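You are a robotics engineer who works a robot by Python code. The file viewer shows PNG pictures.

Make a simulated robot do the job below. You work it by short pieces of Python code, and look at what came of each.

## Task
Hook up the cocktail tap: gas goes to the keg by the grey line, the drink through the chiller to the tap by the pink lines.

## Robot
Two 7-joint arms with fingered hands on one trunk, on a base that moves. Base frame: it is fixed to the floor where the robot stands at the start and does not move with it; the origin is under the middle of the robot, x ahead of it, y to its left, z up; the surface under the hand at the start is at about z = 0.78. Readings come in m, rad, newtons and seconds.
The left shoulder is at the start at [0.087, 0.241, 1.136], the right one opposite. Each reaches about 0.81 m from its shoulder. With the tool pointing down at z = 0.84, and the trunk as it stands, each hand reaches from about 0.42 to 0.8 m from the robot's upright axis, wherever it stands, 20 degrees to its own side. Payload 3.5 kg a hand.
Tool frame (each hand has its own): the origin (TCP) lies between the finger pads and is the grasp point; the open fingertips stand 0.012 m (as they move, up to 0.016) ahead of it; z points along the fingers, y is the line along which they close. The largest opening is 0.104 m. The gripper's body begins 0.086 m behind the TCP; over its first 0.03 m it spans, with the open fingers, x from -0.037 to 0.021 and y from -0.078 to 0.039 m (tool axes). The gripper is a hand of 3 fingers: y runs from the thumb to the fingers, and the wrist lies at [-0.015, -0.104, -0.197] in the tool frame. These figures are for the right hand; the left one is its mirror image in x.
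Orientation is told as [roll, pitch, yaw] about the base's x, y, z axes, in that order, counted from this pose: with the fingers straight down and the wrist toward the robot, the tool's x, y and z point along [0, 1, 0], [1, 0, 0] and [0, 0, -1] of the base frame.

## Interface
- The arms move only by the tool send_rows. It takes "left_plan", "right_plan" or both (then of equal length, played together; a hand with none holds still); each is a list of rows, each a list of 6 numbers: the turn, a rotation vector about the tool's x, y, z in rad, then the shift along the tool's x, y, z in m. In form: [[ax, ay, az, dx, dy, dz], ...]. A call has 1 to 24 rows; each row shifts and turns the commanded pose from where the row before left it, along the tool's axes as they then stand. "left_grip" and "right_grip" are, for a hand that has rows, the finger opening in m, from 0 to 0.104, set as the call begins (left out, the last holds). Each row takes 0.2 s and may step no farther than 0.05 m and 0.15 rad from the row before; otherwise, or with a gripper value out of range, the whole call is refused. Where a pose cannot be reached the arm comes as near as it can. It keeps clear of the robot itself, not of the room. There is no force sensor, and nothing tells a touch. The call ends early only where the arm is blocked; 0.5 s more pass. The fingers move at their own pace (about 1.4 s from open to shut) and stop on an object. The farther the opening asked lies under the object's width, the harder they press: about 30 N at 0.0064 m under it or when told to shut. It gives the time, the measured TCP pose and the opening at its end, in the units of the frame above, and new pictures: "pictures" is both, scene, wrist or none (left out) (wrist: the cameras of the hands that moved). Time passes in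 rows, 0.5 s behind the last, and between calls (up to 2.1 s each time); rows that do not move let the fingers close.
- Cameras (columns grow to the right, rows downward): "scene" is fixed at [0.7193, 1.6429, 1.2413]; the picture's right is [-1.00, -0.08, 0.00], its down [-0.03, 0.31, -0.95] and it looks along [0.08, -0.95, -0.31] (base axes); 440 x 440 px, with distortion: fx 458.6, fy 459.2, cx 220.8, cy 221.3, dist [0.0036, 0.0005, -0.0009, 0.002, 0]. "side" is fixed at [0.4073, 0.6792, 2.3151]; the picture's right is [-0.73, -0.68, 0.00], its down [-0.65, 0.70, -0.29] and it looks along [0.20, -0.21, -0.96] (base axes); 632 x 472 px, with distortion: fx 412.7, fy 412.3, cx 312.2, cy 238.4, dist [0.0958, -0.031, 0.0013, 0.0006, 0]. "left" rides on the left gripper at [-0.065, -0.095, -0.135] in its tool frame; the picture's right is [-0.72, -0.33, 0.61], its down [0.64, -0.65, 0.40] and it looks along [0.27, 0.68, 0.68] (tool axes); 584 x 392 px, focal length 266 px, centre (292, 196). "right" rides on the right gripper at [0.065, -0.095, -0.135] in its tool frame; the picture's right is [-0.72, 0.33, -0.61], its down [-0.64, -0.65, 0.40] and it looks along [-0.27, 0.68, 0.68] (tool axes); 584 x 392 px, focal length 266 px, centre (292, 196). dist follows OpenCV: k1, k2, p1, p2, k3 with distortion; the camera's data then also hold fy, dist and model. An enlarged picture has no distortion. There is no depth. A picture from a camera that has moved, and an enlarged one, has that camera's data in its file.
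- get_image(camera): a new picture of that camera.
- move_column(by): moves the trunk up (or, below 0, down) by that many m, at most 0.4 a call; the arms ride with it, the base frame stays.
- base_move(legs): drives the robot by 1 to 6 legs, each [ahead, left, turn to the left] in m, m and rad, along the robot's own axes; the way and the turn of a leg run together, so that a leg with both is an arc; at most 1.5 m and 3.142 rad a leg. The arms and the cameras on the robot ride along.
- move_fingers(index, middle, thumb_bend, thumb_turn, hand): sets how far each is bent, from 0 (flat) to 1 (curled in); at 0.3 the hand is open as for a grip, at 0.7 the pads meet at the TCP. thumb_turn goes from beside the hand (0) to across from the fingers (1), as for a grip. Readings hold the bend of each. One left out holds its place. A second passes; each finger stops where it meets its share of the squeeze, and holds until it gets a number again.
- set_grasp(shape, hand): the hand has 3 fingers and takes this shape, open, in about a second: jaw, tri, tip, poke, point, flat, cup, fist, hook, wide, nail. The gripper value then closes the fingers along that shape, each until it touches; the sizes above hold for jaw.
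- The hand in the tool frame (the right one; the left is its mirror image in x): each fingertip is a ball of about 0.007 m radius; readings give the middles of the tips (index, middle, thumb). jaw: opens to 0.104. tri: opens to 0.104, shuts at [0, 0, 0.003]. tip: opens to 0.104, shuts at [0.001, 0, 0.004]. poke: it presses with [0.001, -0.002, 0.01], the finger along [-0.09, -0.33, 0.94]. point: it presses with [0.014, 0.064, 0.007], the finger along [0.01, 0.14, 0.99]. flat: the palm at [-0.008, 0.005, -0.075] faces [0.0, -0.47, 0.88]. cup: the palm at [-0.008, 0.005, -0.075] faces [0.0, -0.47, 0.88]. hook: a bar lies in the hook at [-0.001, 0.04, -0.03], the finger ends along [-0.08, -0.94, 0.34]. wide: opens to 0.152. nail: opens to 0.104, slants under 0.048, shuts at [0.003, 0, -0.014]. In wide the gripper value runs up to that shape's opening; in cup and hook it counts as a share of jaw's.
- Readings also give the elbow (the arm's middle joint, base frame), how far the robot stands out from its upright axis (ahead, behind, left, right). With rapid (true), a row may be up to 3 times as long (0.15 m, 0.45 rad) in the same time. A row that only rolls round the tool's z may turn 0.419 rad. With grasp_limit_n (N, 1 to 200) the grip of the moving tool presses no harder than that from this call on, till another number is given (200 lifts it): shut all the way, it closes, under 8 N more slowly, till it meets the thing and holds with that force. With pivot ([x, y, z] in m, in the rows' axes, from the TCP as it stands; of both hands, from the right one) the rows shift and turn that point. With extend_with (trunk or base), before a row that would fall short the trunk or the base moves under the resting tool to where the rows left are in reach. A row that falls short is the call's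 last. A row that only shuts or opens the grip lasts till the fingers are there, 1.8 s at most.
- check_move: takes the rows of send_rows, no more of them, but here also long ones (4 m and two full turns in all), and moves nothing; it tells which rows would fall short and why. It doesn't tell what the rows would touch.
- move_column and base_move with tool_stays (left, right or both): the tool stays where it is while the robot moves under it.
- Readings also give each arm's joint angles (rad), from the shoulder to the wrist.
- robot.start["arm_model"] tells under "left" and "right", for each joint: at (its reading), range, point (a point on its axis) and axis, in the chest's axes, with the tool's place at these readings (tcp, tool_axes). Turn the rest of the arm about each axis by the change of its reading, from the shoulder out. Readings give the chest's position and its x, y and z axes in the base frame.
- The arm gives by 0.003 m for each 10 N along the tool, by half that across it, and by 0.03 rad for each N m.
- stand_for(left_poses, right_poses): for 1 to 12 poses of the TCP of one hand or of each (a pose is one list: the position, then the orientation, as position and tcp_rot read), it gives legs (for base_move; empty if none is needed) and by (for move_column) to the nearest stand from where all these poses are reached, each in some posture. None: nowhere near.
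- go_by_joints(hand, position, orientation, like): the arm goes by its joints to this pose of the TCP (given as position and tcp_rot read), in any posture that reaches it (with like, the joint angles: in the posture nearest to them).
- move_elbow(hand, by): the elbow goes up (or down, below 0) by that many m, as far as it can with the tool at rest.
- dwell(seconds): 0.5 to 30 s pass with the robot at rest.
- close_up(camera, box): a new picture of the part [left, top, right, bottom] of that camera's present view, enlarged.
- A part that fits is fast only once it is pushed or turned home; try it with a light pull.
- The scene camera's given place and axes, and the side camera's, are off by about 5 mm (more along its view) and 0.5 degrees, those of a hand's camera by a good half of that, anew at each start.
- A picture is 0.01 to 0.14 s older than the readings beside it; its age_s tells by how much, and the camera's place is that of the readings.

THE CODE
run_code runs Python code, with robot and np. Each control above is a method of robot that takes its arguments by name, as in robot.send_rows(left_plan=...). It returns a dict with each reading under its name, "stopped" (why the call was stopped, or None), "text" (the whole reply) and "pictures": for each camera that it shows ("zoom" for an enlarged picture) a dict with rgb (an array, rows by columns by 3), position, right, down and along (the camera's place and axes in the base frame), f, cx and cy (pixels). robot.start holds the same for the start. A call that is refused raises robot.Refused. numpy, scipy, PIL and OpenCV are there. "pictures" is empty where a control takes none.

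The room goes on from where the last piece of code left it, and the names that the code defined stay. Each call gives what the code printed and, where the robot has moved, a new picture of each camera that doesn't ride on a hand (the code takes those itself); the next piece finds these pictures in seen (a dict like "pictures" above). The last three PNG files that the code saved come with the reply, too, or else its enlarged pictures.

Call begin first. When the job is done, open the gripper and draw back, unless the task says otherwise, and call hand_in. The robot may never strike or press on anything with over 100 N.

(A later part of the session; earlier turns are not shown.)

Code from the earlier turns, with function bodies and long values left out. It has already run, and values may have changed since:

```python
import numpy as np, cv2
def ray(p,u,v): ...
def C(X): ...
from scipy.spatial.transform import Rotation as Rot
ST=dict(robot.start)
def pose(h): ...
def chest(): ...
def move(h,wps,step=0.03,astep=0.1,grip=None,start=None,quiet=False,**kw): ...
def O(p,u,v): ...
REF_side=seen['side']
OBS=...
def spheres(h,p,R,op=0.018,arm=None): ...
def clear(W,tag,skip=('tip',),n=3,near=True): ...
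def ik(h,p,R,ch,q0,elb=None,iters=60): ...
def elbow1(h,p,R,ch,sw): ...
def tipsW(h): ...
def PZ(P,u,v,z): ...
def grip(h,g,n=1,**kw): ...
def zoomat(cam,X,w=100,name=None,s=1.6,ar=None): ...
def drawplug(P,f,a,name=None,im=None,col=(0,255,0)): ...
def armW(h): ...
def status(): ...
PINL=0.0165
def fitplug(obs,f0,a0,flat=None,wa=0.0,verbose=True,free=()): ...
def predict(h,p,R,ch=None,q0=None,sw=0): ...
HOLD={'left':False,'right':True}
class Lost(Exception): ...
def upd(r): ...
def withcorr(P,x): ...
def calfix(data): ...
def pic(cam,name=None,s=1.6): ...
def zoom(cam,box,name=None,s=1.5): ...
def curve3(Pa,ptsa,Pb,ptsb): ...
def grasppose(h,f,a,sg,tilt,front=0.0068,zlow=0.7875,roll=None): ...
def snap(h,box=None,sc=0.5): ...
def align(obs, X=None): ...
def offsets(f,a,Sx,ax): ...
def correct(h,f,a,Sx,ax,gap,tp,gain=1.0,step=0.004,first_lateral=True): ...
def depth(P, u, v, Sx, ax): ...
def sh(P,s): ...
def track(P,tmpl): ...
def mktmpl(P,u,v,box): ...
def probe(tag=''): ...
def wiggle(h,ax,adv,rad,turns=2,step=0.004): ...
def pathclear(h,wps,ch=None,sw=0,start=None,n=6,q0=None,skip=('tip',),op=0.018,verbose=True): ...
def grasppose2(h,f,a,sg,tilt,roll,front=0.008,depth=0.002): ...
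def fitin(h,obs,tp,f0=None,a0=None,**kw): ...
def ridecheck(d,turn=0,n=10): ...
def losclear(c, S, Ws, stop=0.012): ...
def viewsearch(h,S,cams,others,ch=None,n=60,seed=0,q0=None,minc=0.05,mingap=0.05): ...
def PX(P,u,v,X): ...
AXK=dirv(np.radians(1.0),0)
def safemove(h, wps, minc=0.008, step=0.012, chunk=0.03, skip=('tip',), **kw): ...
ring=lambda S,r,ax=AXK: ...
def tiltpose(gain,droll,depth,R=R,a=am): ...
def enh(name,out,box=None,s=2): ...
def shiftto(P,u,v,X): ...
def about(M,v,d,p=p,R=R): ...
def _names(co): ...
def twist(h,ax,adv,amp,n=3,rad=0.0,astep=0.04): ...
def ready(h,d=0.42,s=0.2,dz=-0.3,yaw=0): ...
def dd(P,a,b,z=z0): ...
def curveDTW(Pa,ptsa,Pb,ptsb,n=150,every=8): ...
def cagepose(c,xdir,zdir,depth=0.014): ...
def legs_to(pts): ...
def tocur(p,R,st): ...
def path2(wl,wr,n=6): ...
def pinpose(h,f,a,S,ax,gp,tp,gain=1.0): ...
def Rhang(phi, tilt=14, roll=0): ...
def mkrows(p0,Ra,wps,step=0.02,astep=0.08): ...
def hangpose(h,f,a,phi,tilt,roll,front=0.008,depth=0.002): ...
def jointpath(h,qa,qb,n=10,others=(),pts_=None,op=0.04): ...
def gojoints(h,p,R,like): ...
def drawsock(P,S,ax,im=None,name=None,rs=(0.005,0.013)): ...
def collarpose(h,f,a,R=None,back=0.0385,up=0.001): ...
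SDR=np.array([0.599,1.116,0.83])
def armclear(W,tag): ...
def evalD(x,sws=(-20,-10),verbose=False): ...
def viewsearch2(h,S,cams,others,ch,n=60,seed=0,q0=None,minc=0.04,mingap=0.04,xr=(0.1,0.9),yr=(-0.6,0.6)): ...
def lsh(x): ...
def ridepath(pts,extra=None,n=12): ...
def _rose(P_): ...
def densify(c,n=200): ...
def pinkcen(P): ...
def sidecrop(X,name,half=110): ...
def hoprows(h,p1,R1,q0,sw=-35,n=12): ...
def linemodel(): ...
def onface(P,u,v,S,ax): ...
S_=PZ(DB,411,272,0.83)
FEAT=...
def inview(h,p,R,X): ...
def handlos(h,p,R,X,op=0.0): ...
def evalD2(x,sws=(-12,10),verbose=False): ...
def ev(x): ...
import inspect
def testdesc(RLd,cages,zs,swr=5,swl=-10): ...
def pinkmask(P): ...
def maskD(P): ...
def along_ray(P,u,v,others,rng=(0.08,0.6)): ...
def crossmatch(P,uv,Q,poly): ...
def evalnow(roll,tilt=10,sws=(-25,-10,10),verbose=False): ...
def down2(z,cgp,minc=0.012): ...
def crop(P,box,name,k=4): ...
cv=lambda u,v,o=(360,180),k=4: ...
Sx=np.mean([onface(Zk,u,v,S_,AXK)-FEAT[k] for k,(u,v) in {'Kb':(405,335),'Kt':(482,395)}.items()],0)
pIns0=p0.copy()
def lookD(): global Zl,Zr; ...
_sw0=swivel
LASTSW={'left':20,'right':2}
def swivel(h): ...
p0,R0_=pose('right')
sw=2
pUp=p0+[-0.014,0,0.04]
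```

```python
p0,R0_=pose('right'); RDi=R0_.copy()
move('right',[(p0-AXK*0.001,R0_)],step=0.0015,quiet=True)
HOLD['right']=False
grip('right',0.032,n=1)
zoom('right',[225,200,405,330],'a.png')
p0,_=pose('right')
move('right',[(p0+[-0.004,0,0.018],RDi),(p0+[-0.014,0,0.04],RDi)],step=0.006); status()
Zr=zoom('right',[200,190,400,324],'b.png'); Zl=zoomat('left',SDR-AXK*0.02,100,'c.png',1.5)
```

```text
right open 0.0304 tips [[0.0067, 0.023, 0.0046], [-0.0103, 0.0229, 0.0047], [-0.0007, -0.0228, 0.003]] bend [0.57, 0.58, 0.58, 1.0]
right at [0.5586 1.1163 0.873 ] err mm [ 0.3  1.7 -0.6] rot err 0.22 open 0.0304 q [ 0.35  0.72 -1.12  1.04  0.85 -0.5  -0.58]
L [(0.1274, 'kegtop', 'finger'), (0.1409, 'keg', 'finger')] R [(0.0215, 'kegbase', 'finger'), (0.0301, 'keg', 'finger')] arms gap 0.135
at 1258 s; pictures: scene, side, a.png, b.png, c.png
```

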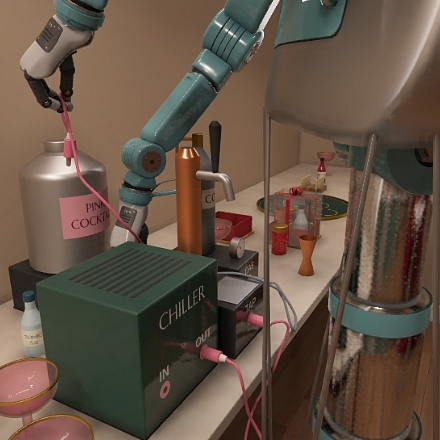

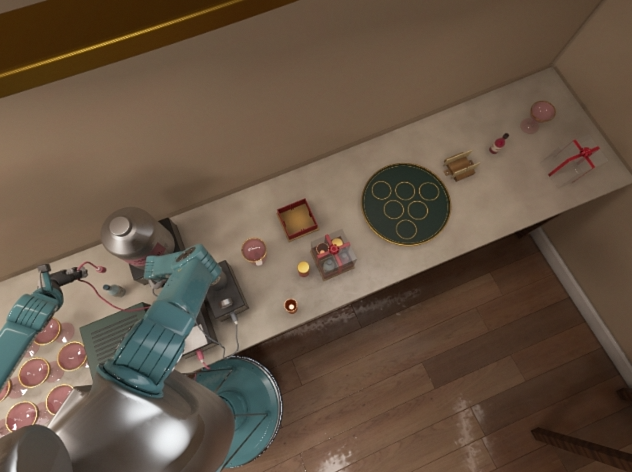

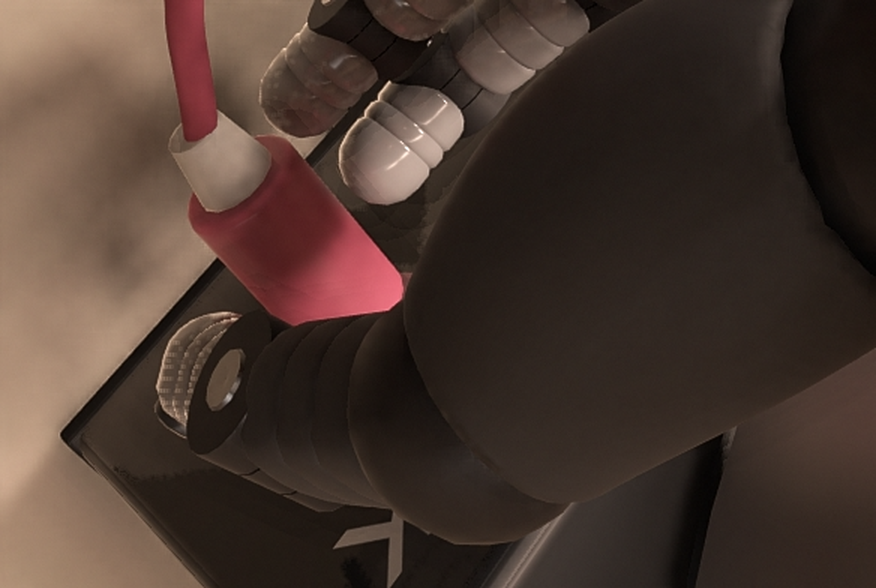

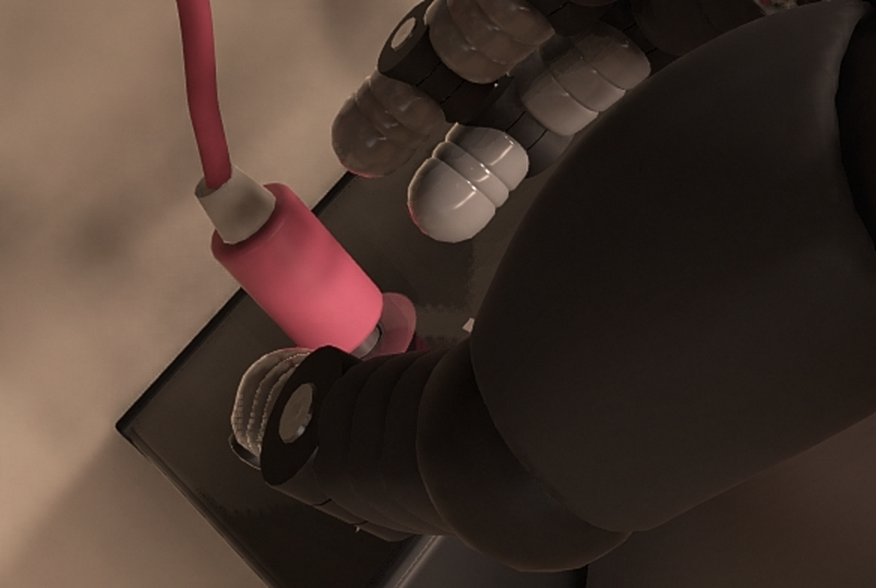

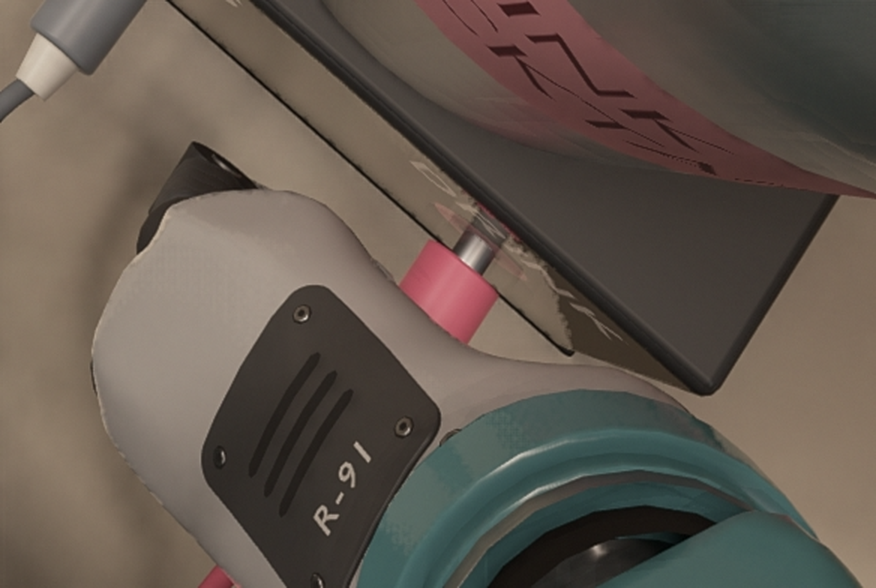

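```python
Zl2=shiftto(Zl,482,243,Sx)
obs=[(Zl2,'b',403,282),(Zl2,'b',426,246),(Zl2,'b',496,300),(Zl2,'b',468,340),(Zl2,'fc',431,239),(Zl2,'fc',497,292),
     (Zr,-0.040,216,181),(Zr,'b',300,198),(Zr,'b',375,285),(Zr,'b',222,266),(Zr,'b',295,339),(Zr,'fc',382,305)]
f,a=fitplug(obs,Sx-AXK*0.007,AXK); print('gap',(Sx-f)@AXK)
upd(robot.set_grasp(shape='tip',hand='right')); grip('right',0.028)
pc,Rc=collarpose('right',f,a,RDi); print(pc)
for d in (0,0.008,0.015):
    q,err,W,tag=predict('right',pc+AXK*d,Rc,None,None,2); print(q.round(2),err,clear(W,tag,skip=(),n=4))
Zr=zoom('right',[200,190,400,324],'b.png'); drawplug(Zr,f,a,'b.png');
```

```text
face [0.592  1.1155 0.8297] axis [0.9998 0.0078 0.0168] heading 0.4 elev 1.0 rms mm 0.19 shift []
gap 0.006144966056082387
right open 0.0271 tips [[0.0011, 0.0173, 0.0029], [-0.0089, -0.0037, -0.0481], [0.0, -0.0197, 0.0017]] bend [0.63, 0.94, 0.59, 1.0]
[0.5535 1.1173 0.8316]
[ 0.37  0.56 -1.14  0.72  1.06 -0.38 -0.85] 6.459982498551821e-06 [(0.0238, 'co2', 'fore'), (0.0257, 'tower', 'fore'), (0.0263, 'kegbase', 'tip'), (0.0295, 'valve', 'fore')]
[ 0.39  0.54 -1.15  0.66  1.15 -0.38 -0.95] 7.8565967789608e-06 [(0.0183, 'kegbase', 'tip'), (0.0263, 'co2', 'fore'), (0.0271, 'keg', 'finger'), (0.0274, 'tower', 'fore')]
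[ 0.42  0.53 -1.18  0.6   1.26 -0.37 -1.04] 8.834202817084016e-09 [(0.0113, 'kegbase', 'tip'), (0.0202, 'keg', 'finger'), (0.0292, 'tower', 'fore'), (0.0293, 'co2', 'fore')]
at 1260 s; pictures: scene, side, b.png
```

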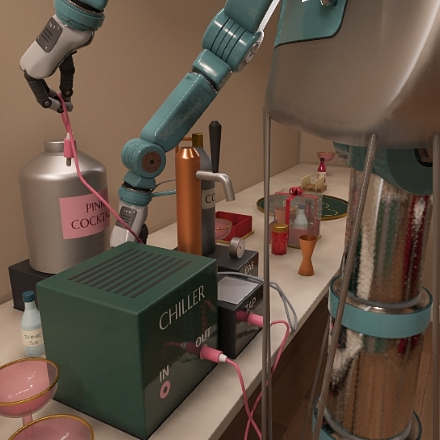

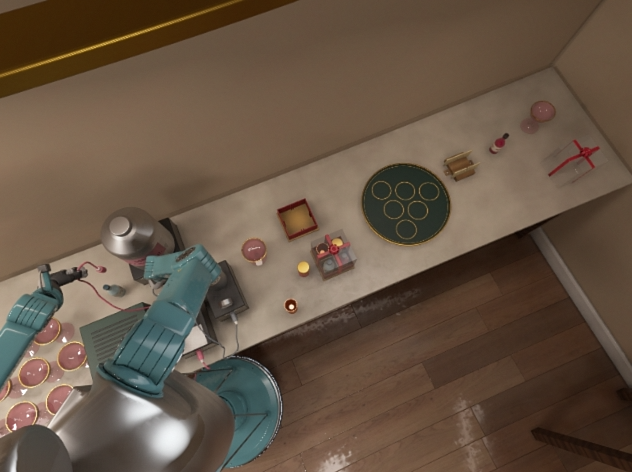

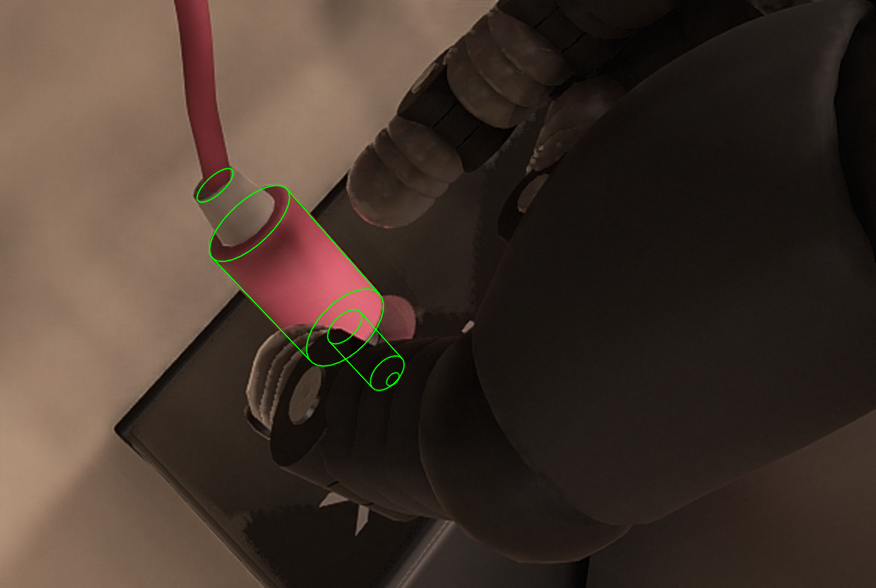

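```python
zt=Rc@np.array([0,0,1.]); zt[0]=0
move('right',[(pc-zt*0.022,Rc),(pc,Rc)],step=0.005); status()
Zr=zoom('right',[240,190,400,310],'b.png',1.5); print(tipsW('right')[:,:3]-f)
```

```text
right at [0.5534 1.1192 0.8312] err mm [ 0.1 -1.9  0.4] rot err 0.36 open 0.026 q [ 0.38  0.56 -1.16  0.71  1.09 -0.37 -0.88]
L [(0.1274, 'kegtop', 'finger'), (0.1409, 'keg', 'finger')] R [(0.0232, 'co2', 'fore'), (0.0261, 'tower', 'fore')] arms gap 0.153
[[-0.0382  0.0203 -0.0108]
 [-0.0411  0.0207  0.0453]
 [-0.0373 -0.0178  0.0083]]
at 1263 s; pictures: scene, side, b.png
```

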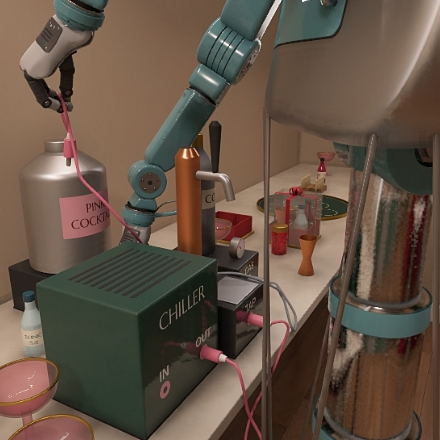

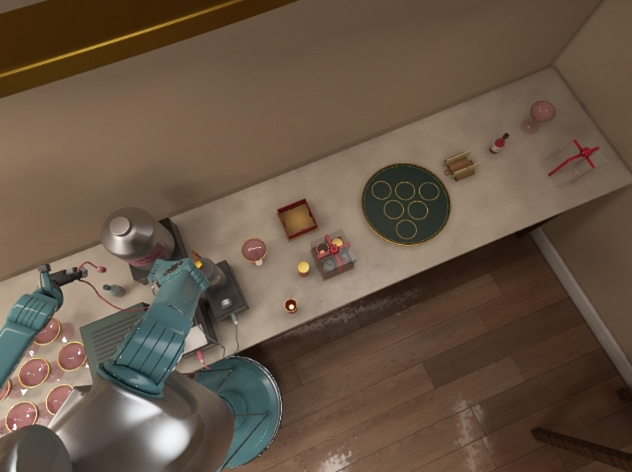

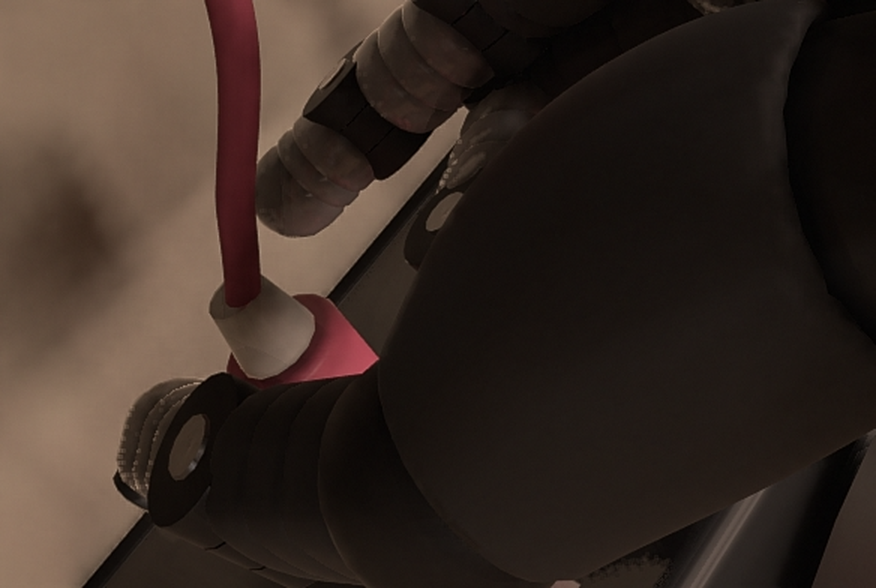

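```python
p0,R0_=pose('right'); move('right',[(p0+[0,-0.001,0.0005],R0_)],step=0.002,quiet=True)
grip('right',0.0,n=1,grasp_limit_n=18); pP0=pose('right')[0].copy(); print(pP0)
zoom('right',[240,190,400,310],'a.png',1.5)
twist('right',AXK,0.007,2.0,n=2); status()
Zr=zoom('right',[240,190,400,310],'b.png',1.5); Zl=zoomat('left',SDR-AXK*0.02,100,None,1.5); crop(Zl,(360,160,560,360),'c.png',4)
```

```text
right open 0.0065 tips [[0.0027, 0.0075, 0.0049], [-0.0094, -0.0039, -0.0499], [0.0003, -0.0105, 0.0013]] bend [0.7, 0.95, 0.67, 1.0]
[0.5543 1.1173 0.8323]
twist 0.007 2.0 moved [ 0.4 -2.9 -3.5] at [0.5547 1.1144 0.8288] 0.0043 [[0.0018, 0.0028, 0.0018], [-0.0088, -0.002, -0.058], [0.0019, -0.0049, 0.0005]]
L [(0.1266, 'kegtop', 'finger'), (0.14, 'keg', 'finger')] R [(0.0241, 'co2', 'fore'), (0.0252, 'tower', 'fore')] arms gap 0.152
at 1269 s; pictures: scene, side, a.png, b.png, c.png
```

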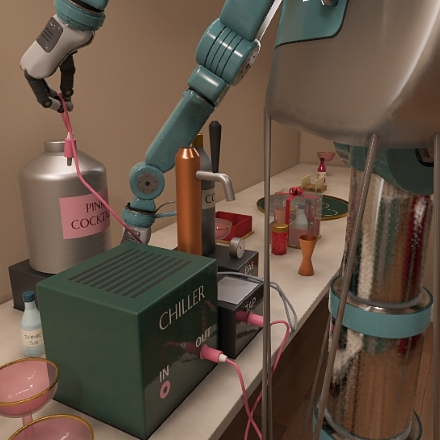

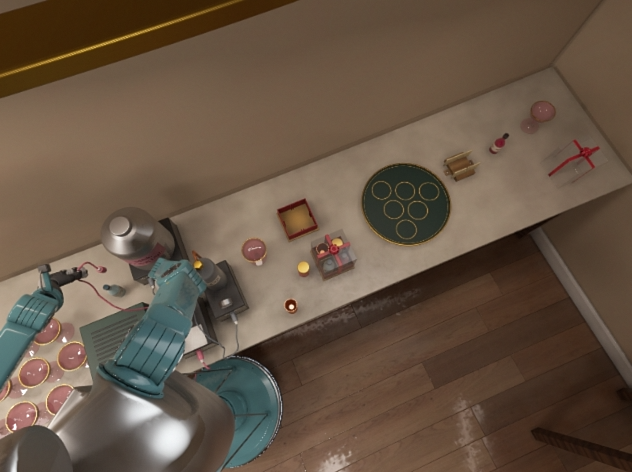

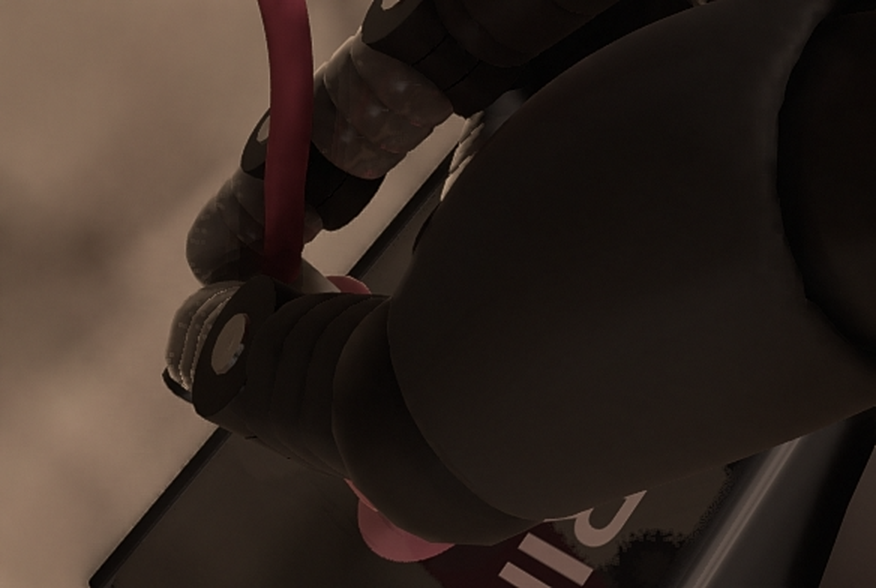

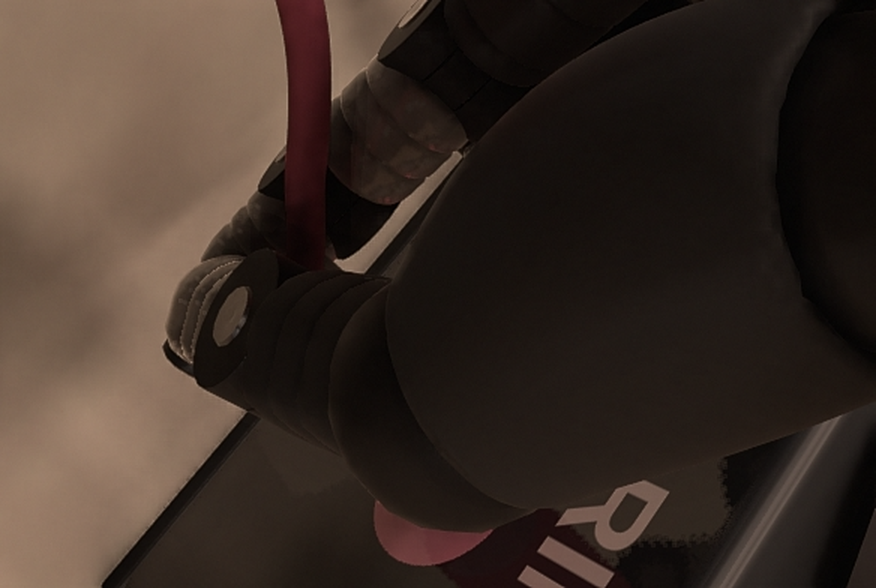

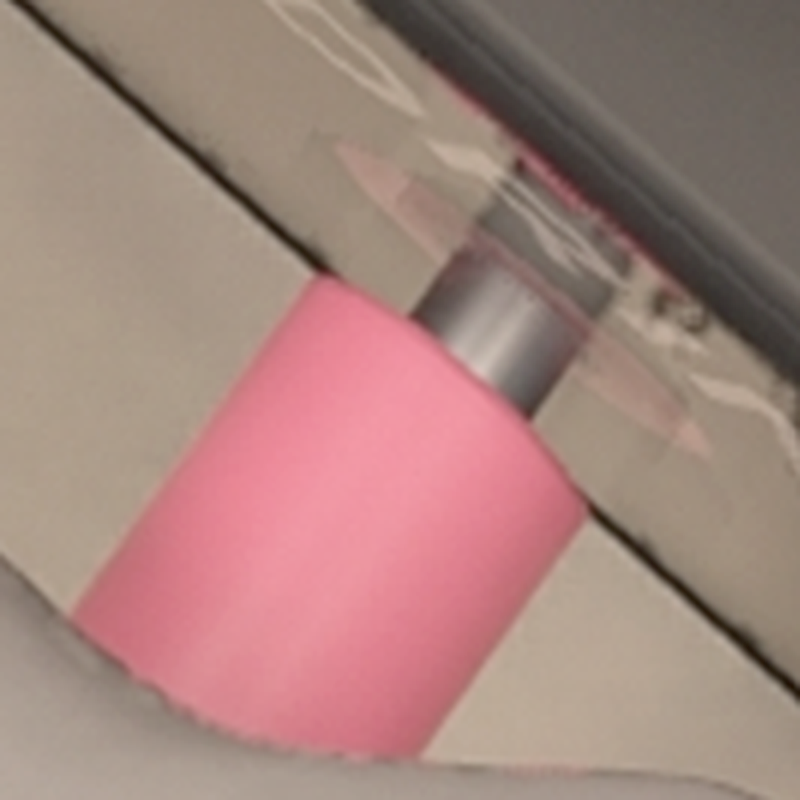

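```python
print(np.degrees(Rot.from_matrix(pose('right')[1]@Rc.T).as_rotvec()))
move('right',[(pc+[0,0,0.0005],Rc)],step=0.003,grip=0.028)
grip('right',0.028,n=2)
move('right',[(pc-zt*0.0035,Rc)],step=0.003)
Zr=zoom('right',[240,190,400,310],'b.png',1.5); Zl=zoomat('left',SDR-AXK*0.02,100,None,1.5); crop(Zl,(360,160,560,360),'c.png',4); print(tipsW('right')[:,:3]-f)
```

```text
[0.035  0.6701 0.13  ]
right at [0.5587 1.1214 0.8357] err mm [-5.2 -4.1 -3.6] rot err 0.71 open 0.0258 q [ 0.38  0.56 -1.16  0.72  1.05 -0.38 -0.84]
right open 0.0261 tips [[-0.0004, 0.0205, 0.0043], [-0.0084, -0.0037, -0.0483], [-0.0003, -0.0217, 0.0032]] bend [0.58, 0.93, 0.6, 1.0]
right at [0.5532 1.1203 0.8345] err mm [ 0.3 -1.5  0.2] rot err 0.27 open 0.0261 q [ 0.37  0.57 -1.16  0.74  1.03 -0.38 -0.81]
[[-0.0379  0.0214 -0.0079]
 [-0.0415  0.0222  0.0495]
 [-0.0373 -0.016   0.0116]]
at 1271 s; pictures: scene, side, b.png, c.png
```

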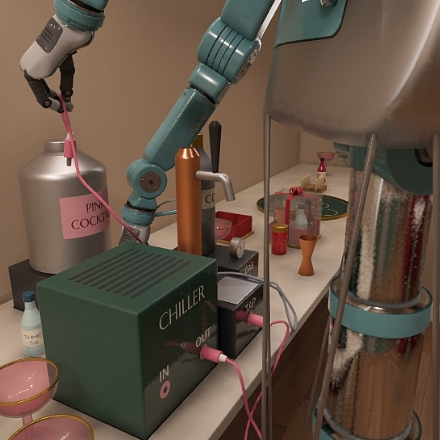

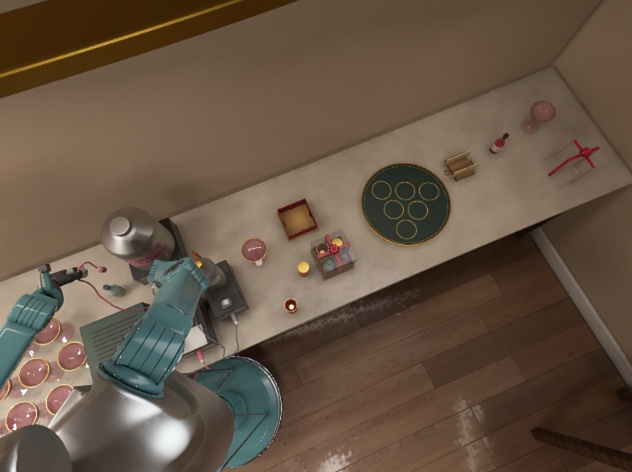

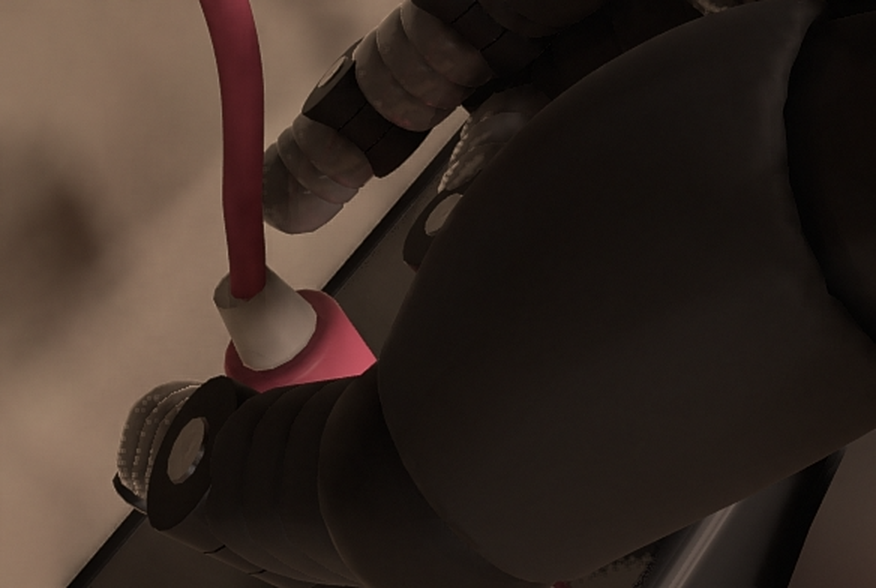

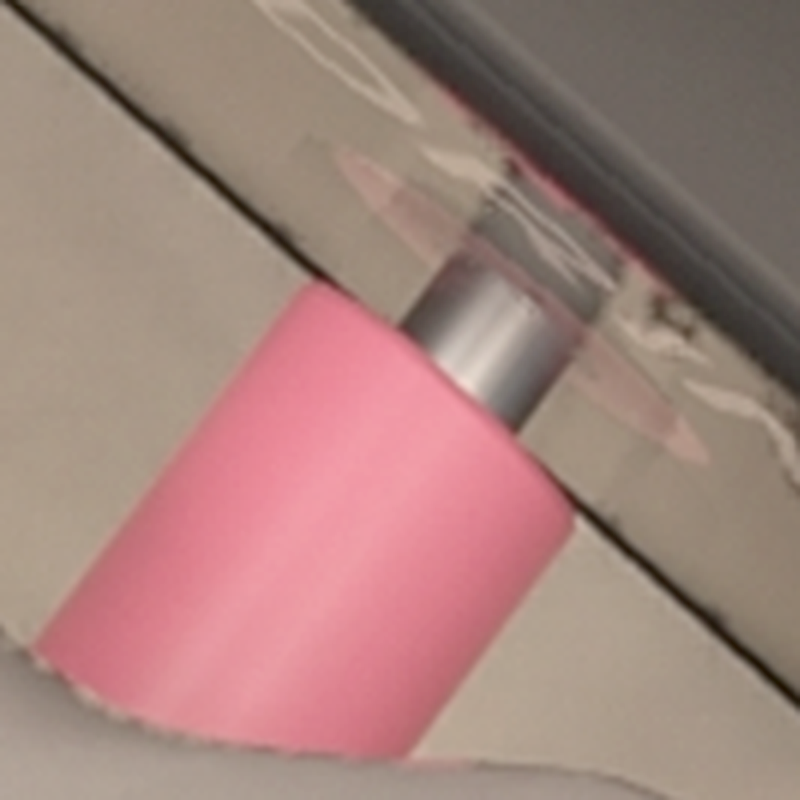

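```python
Zk=zoom('right',[230,280,370,374],'a.png',1.5)
print(onface(Zl,*cv(520,305,(360,160)),S_,AXK), PZ(Zl,*cv(520,305,(360,160)),0.83), PZ(Zl2,482,243,0.83))
Zs=zoomat('side',np.array([0.66,1.18,0.95]),106,'b.png',1.4)
print(type(REF_side), REF_side.keys() if isinstance(REF_side,dict) else np.shape(REF_side))
pic('left','c.png');
```

```text
[0.5983 1.107  0.8032] [0.5949 1.1138 0.83  ] [0.5982 1.1155 0.83  ]
<class 'dict'> dict_keys(['position', 'right', 'down', 'along', 'f', 'cx', 'cy', 'fy', 'dist', 'model', 'age_s', 'rgb'])
at 1271 s; pictures: a.png, b.png, c.png
```

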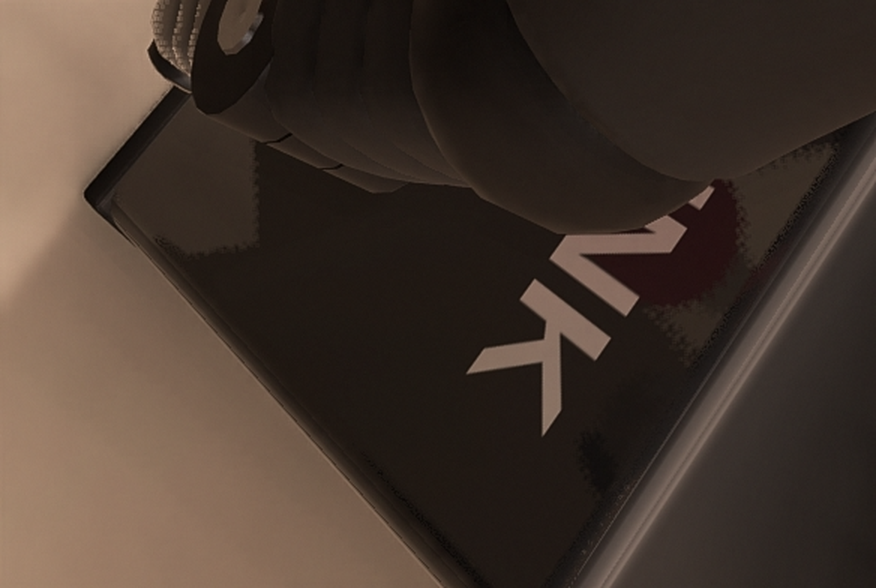

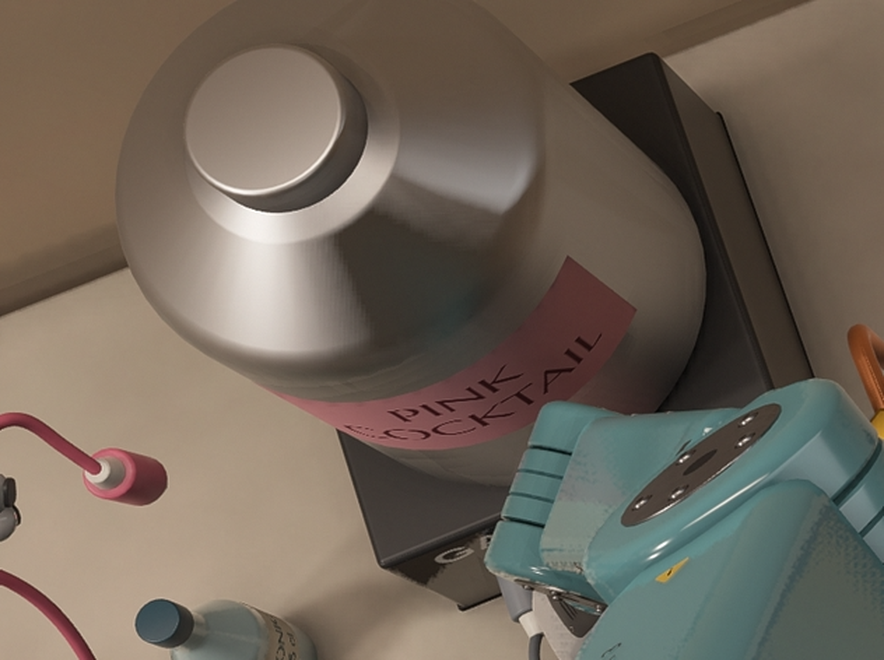

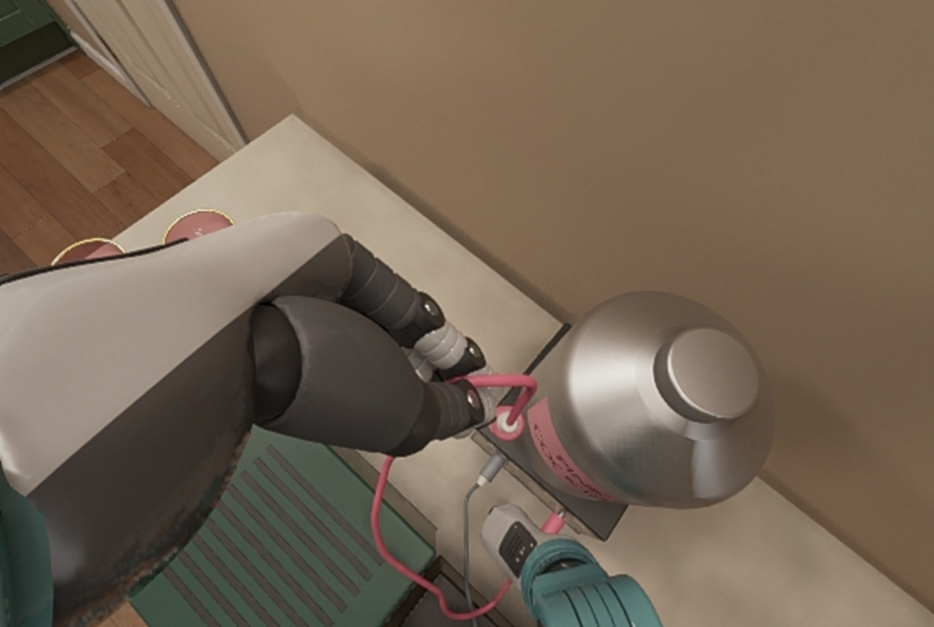

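```python
for k,(u,v) in {'Kb':(466,374),'Kt':(543,436),'corner':(85,195)}.items(): print(k,(onface(Zk,u,v,S_,AXK)-FEAT[k]).round(4))
c2=lambda u,v: cv(u,v,(360,160))
Zl2=shiftto(Zl,*c2(520,305),Sx)
obs=[(Zl2,'b',*c2(45,640)),(Zl2,'b',*c2(295,305)),(Zl2,'b',*c2(410,755)),(Zl2,'b',*c2(568,528)),(Zl2,'fc',*c2(318,281)),(Zl2,'fc',*c2(575,512)),
     (Zr,-0.040,240,289),(Zr,'b',335,303),(Zr,'b',375,357),(Zr,'b',226,365)]
f,a=fitplug(obs,f,a); print('gap',(Sx-f)@AXK, 'collar',f-a*0.0385); print(tipsW('right')[:,:3]-(f-a*0.0385))
```

```text
Kb [0.5982 1.1153 0.8296]
Kt [0.5982 1.1151 0.8298]
corner [0.5982 1.1154 0.83  ]
face [0.5915 1.1165 0.8325] axis [ 0.999  -0.0431 -0.0124] heading -2.5 elev -0.7 rms mm 0.37 shift []
gap 0.006703433089303362 collar [0.553  1.1181 0.833 ]
[[ 0.0011  0.0188 -0.0112]
 [-0.0024  0.0196  0.0462]
 [ 0.0018 -0.0186  0.0084]]
at 1271 s; pictures: none, as the robot has not moved
```

```python
def collarfrom(P,u,v,S,ax,gp):
    o,d=ray(*O(P,u,v)); o,d=C(o),C(d); c=S+ax*(PINL-gp)/2; L=0.040+gp+(PINL-gp)/2
    b=(o-c)@d; s=-b-np.sqrt(b*b-((o-c)@(o-c)-L*L)); e=o+d*s; a=(c-e)/L; return e+a*0.040,a
for gp in (0.006,0.0067,0.0075):
    f2,a2=collarfrom(Zr,240,289,Sx,AXK,gp); print(gp,f2,a2,f2-a2*0.0385)
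print('axis pt',Sx-AXK*0.045)
f2,a2=collarfrom(Zr,240,289,Sx,AXK,0.0067)
im=drawplug(Zl2,f2,a2,'a.png'); drawplug(Zr,f2,a2,'b.png');
```

```text
0.006 [0.5922 1.1162 0.8305] [ 0.9985 -0.0522 -0.0169] [0.5538 1.1183 0.8311]
0.0067 [0.5915 1.1162 0.8307] [ 0.9982 -0.047  -0.038 ] [0.5531 1.118  0.8322]
0.0075 [0.5907 1.1161 0.831 ] [ 0.9973 -0.0414 -0.061 ] [0.5523 1.1177 0.8334]
axis pt [0.5532 1.1148 0.8303]
at 1271 s; pictures: a.png, b.png
```

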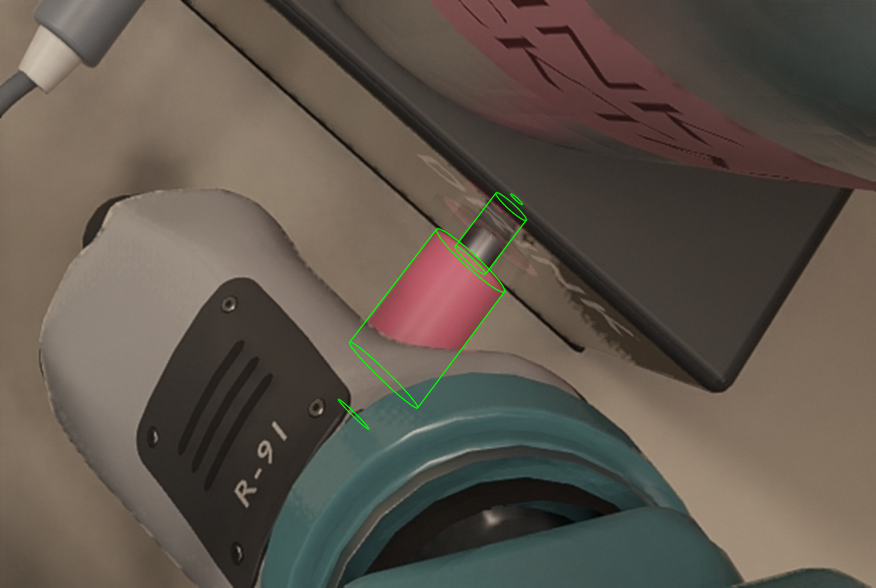

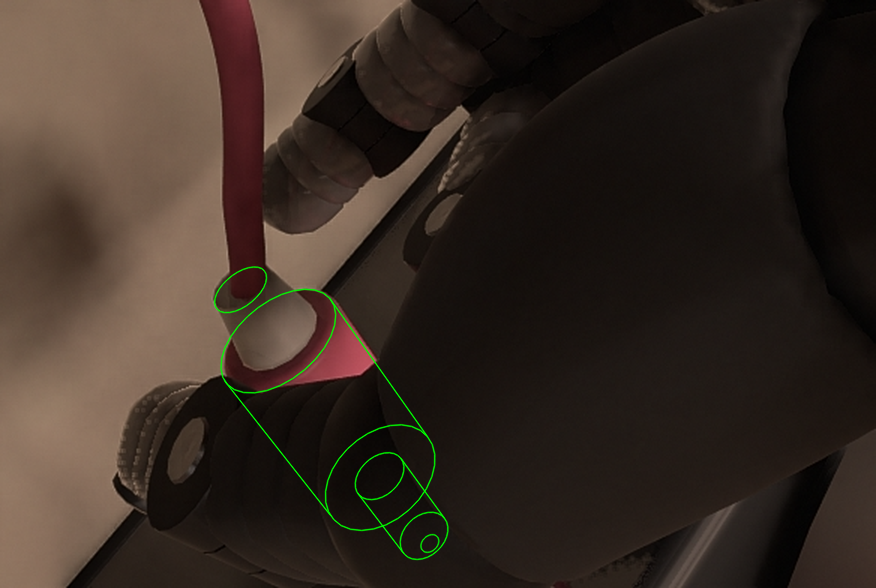

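```python
p0,R0_=pose('right')
move('right',[(p0+[-0.0006,0.0007,0.0014],R0_)],step=0.002)
zoom('right',[240,190,400,310],'a.png',1.5)
grip('right',0.0,n=5,grasp_limit_n=10); print(pose('right')[0])
Zr=zoom('right',[240,190,400,310],'b.png',1.5); Zl=zoomat('left',SDR-AXK*0.02,100,None,1.5); crop(Zl,(360,160,560,360),'c.png',4)
```

```text
right at [0.553  1.1201 0.8364] err mm [-0.5  0.9 -0.5] rot err 0.11 open 0.0261 q [ 0.39  0.59 -1.22  0.77  1.02 -0.38 -0.75]
right open 0.0039 tips [[0.0009, 0.0076, 0.0037], [-0.0101, -0.0041, -0.0568], [0.0002, -0.0126, 0.0029]] bend [0.68, 0.99, 0.67, 1.0]
[0.5529 1.12   0.8364]
at 1274 s; pictures: scene, side, a.png, b.png, c.png
```

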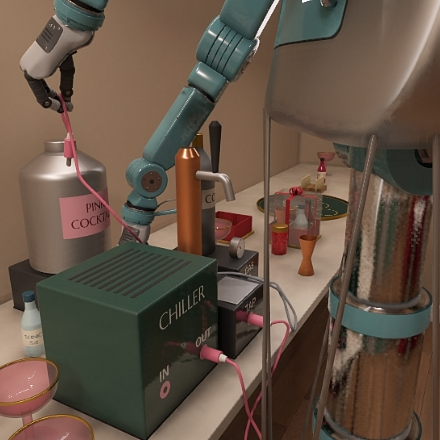

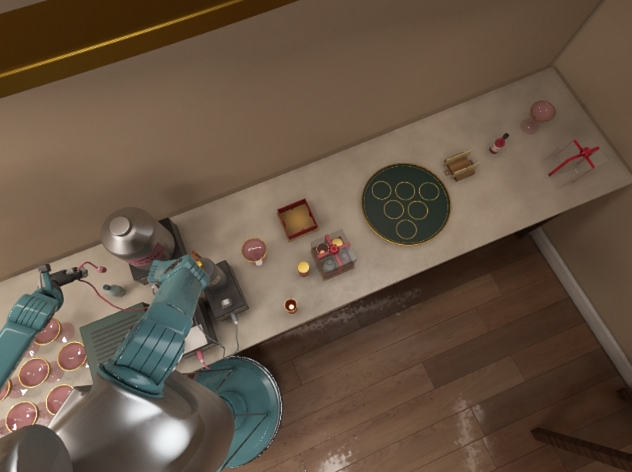

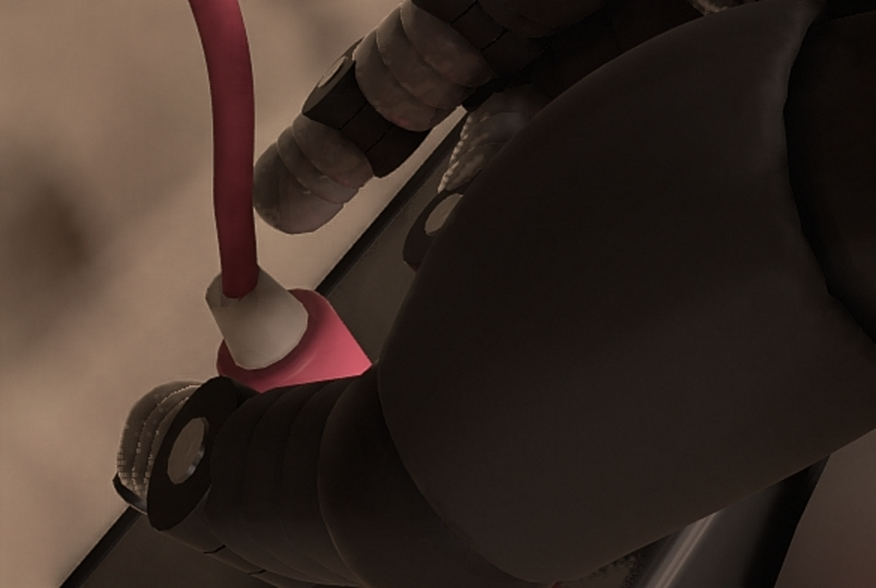

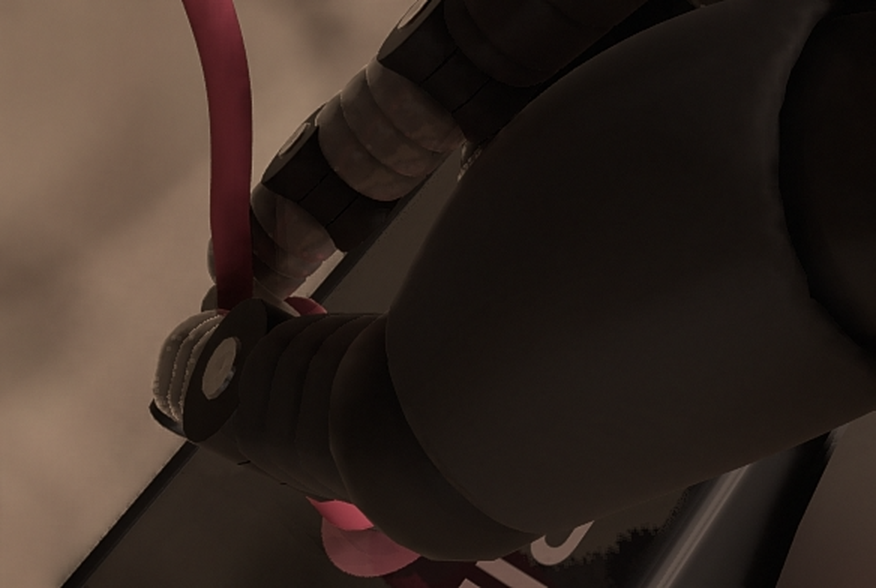

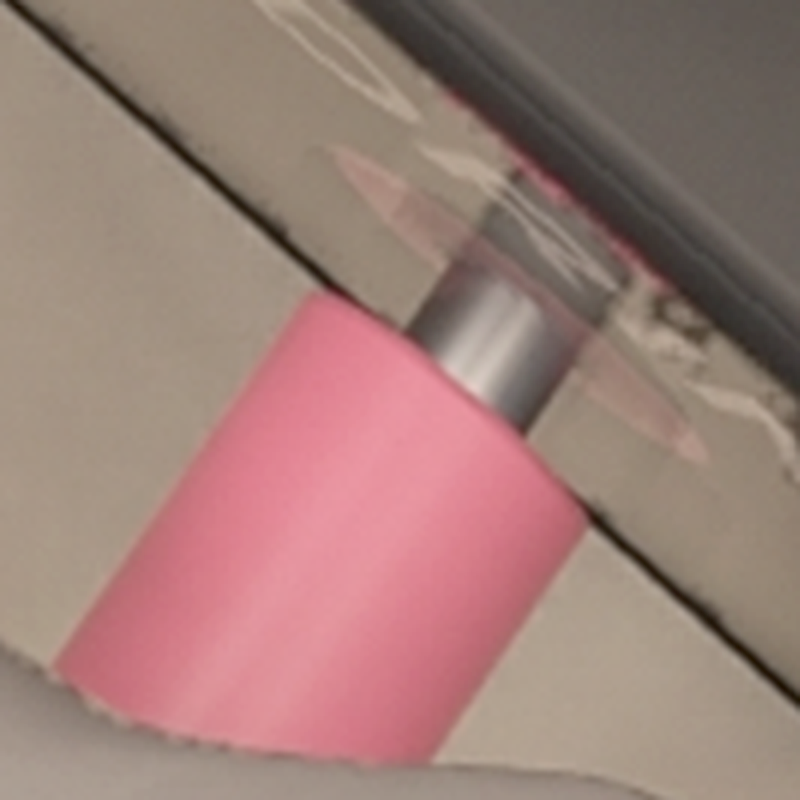

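```python
def midoff(h,S,ax):
    t=tipsW(h)[:,:3]; d=(t[0]+t[2])/2-S; return (d@ax*1000).round(1),((d-ax*(d@ax))*1000).round(1)
print(midoff('right',Sx,AXK))
grip('right',0.0,n=3,grasp_limit_n=18); print(pose('right')[0],midoff('right',Sx,AXK))
p0,R0_=pose('right'); lat=midoff('right',Sx,AXK)[1]/1000
move('right',[(p0-lat+[0,0.0003,0.0007],R0_)],step=0.001); print(midoff('right',Sx,AXK)); pP0=pose('right')[0].copy()
twist('right',AXK,0.007,2.0,n=2); print(midoff('right',Sx,AXK)); status()
Zr=zoom('right',[240,190,400,310],'b.png',1.5); Zl=zoomat('left',SDR-AXK*0.02,100,None,1.5); crop(Zl,(360,160,560,360),'c.png',4)
```

```text
(np.float64(-45.0), array([-0. ,  1.6,  4.2]))
right open 0.0012 tips [[0.0009, 0.0076, 0.0037], [-0.0088, -0.0018, -0.0587], [0.0003, -0.011, 0.0027]] bend [0.68, 1.0, 0.68, 1.0]
[0.5526 1.1199 0.8365] (np.float64(-45.3), array([-0. ,  2.2,  4. ]))
right at [0.5532 1.1183 0.8324] err mm [-0.6 -0.3  0.8] rot err 0.11 open 0.0013 q [ 0.39  0.57 -1.22  0.73  1.06 -0.36 -0.8 ]
(np.float64(-44.7), array([-0. ,  0.6, -0.1]))
twist 0.007 2.0 moved [1.9 1.4 0.1] at [0.5551 1.1197 0.8325] 0.0013 [[0.0009, 0.0076, 0.0037], [-0.0088, -0.0018, -0.0587], [0.0008, -0.0102, 0.0024]]
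(np.float64(-43.2), array([-0. ,  2.4, -0.1]))
L [(0.1266, 'kegtop', 'finger'), (0.1396, 'keg', 'finger')] R [(0.025, 'kegbase', 'finger'), (0.0257, 'tower', 'fore')] arms gap 0.146
at 1279 s; pictures: scene, side, b.png, c.png
```

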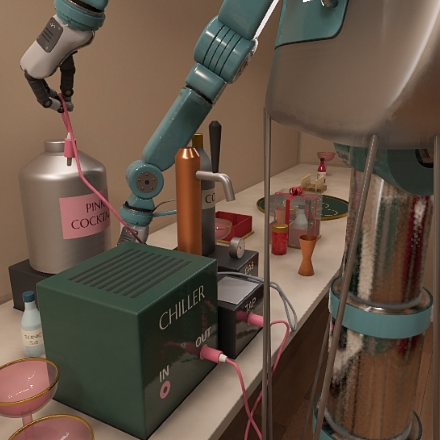

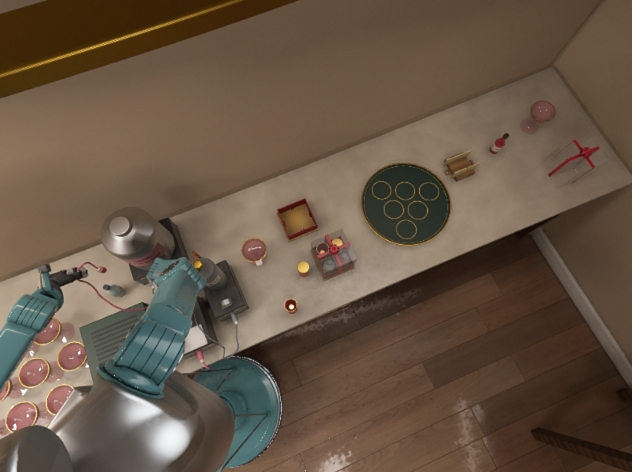

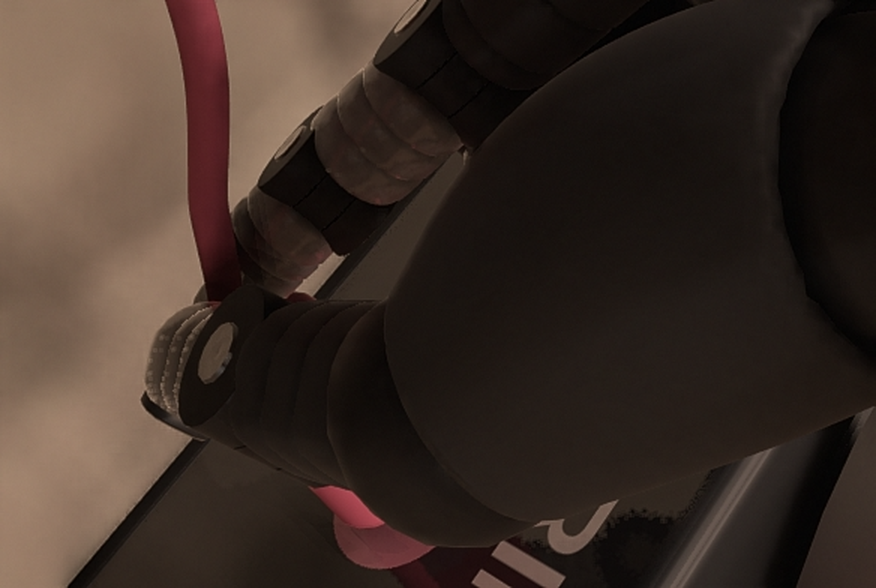

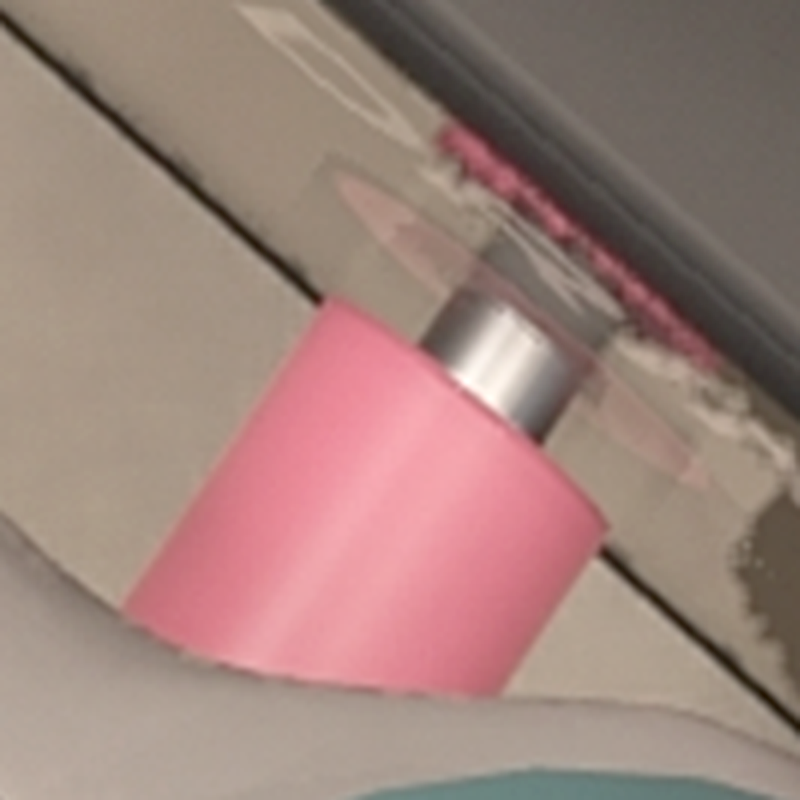

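```python
def lookC():
    global Zr,Zl
    Zr=zoom('right',[240,190,400,310],'b.png',1.5); Zl=zoomat('left',SDR-AXK*0.02,100,None,1.5); crop(Zl,(360,160,560,360),'c.png',4)
p0,R0_=pose('right'); move('right',[(p0+[0,0,0.0012],R0_)],step=0.001,quiet=True)
twist('right',AXK,0.003,2.0,n=2); print(midoff('right',Sx,AXK)); lookC()
```

```text
twist 0.003 2.0 moved [ 3.  -0.3  0.8] at [0.5583 1.1195 0.8334] 0.0013 [[0.0009, 0.0076, 0.0037], [-0.0088, -0.0018, -0.0587], [0.0019, -0.0117, 0.0028]]
(np.float64(-40.5), array([-0. ,  1.3,  0.9]))
at 1281 s; pictures: scene, side, b.png, c.png
```

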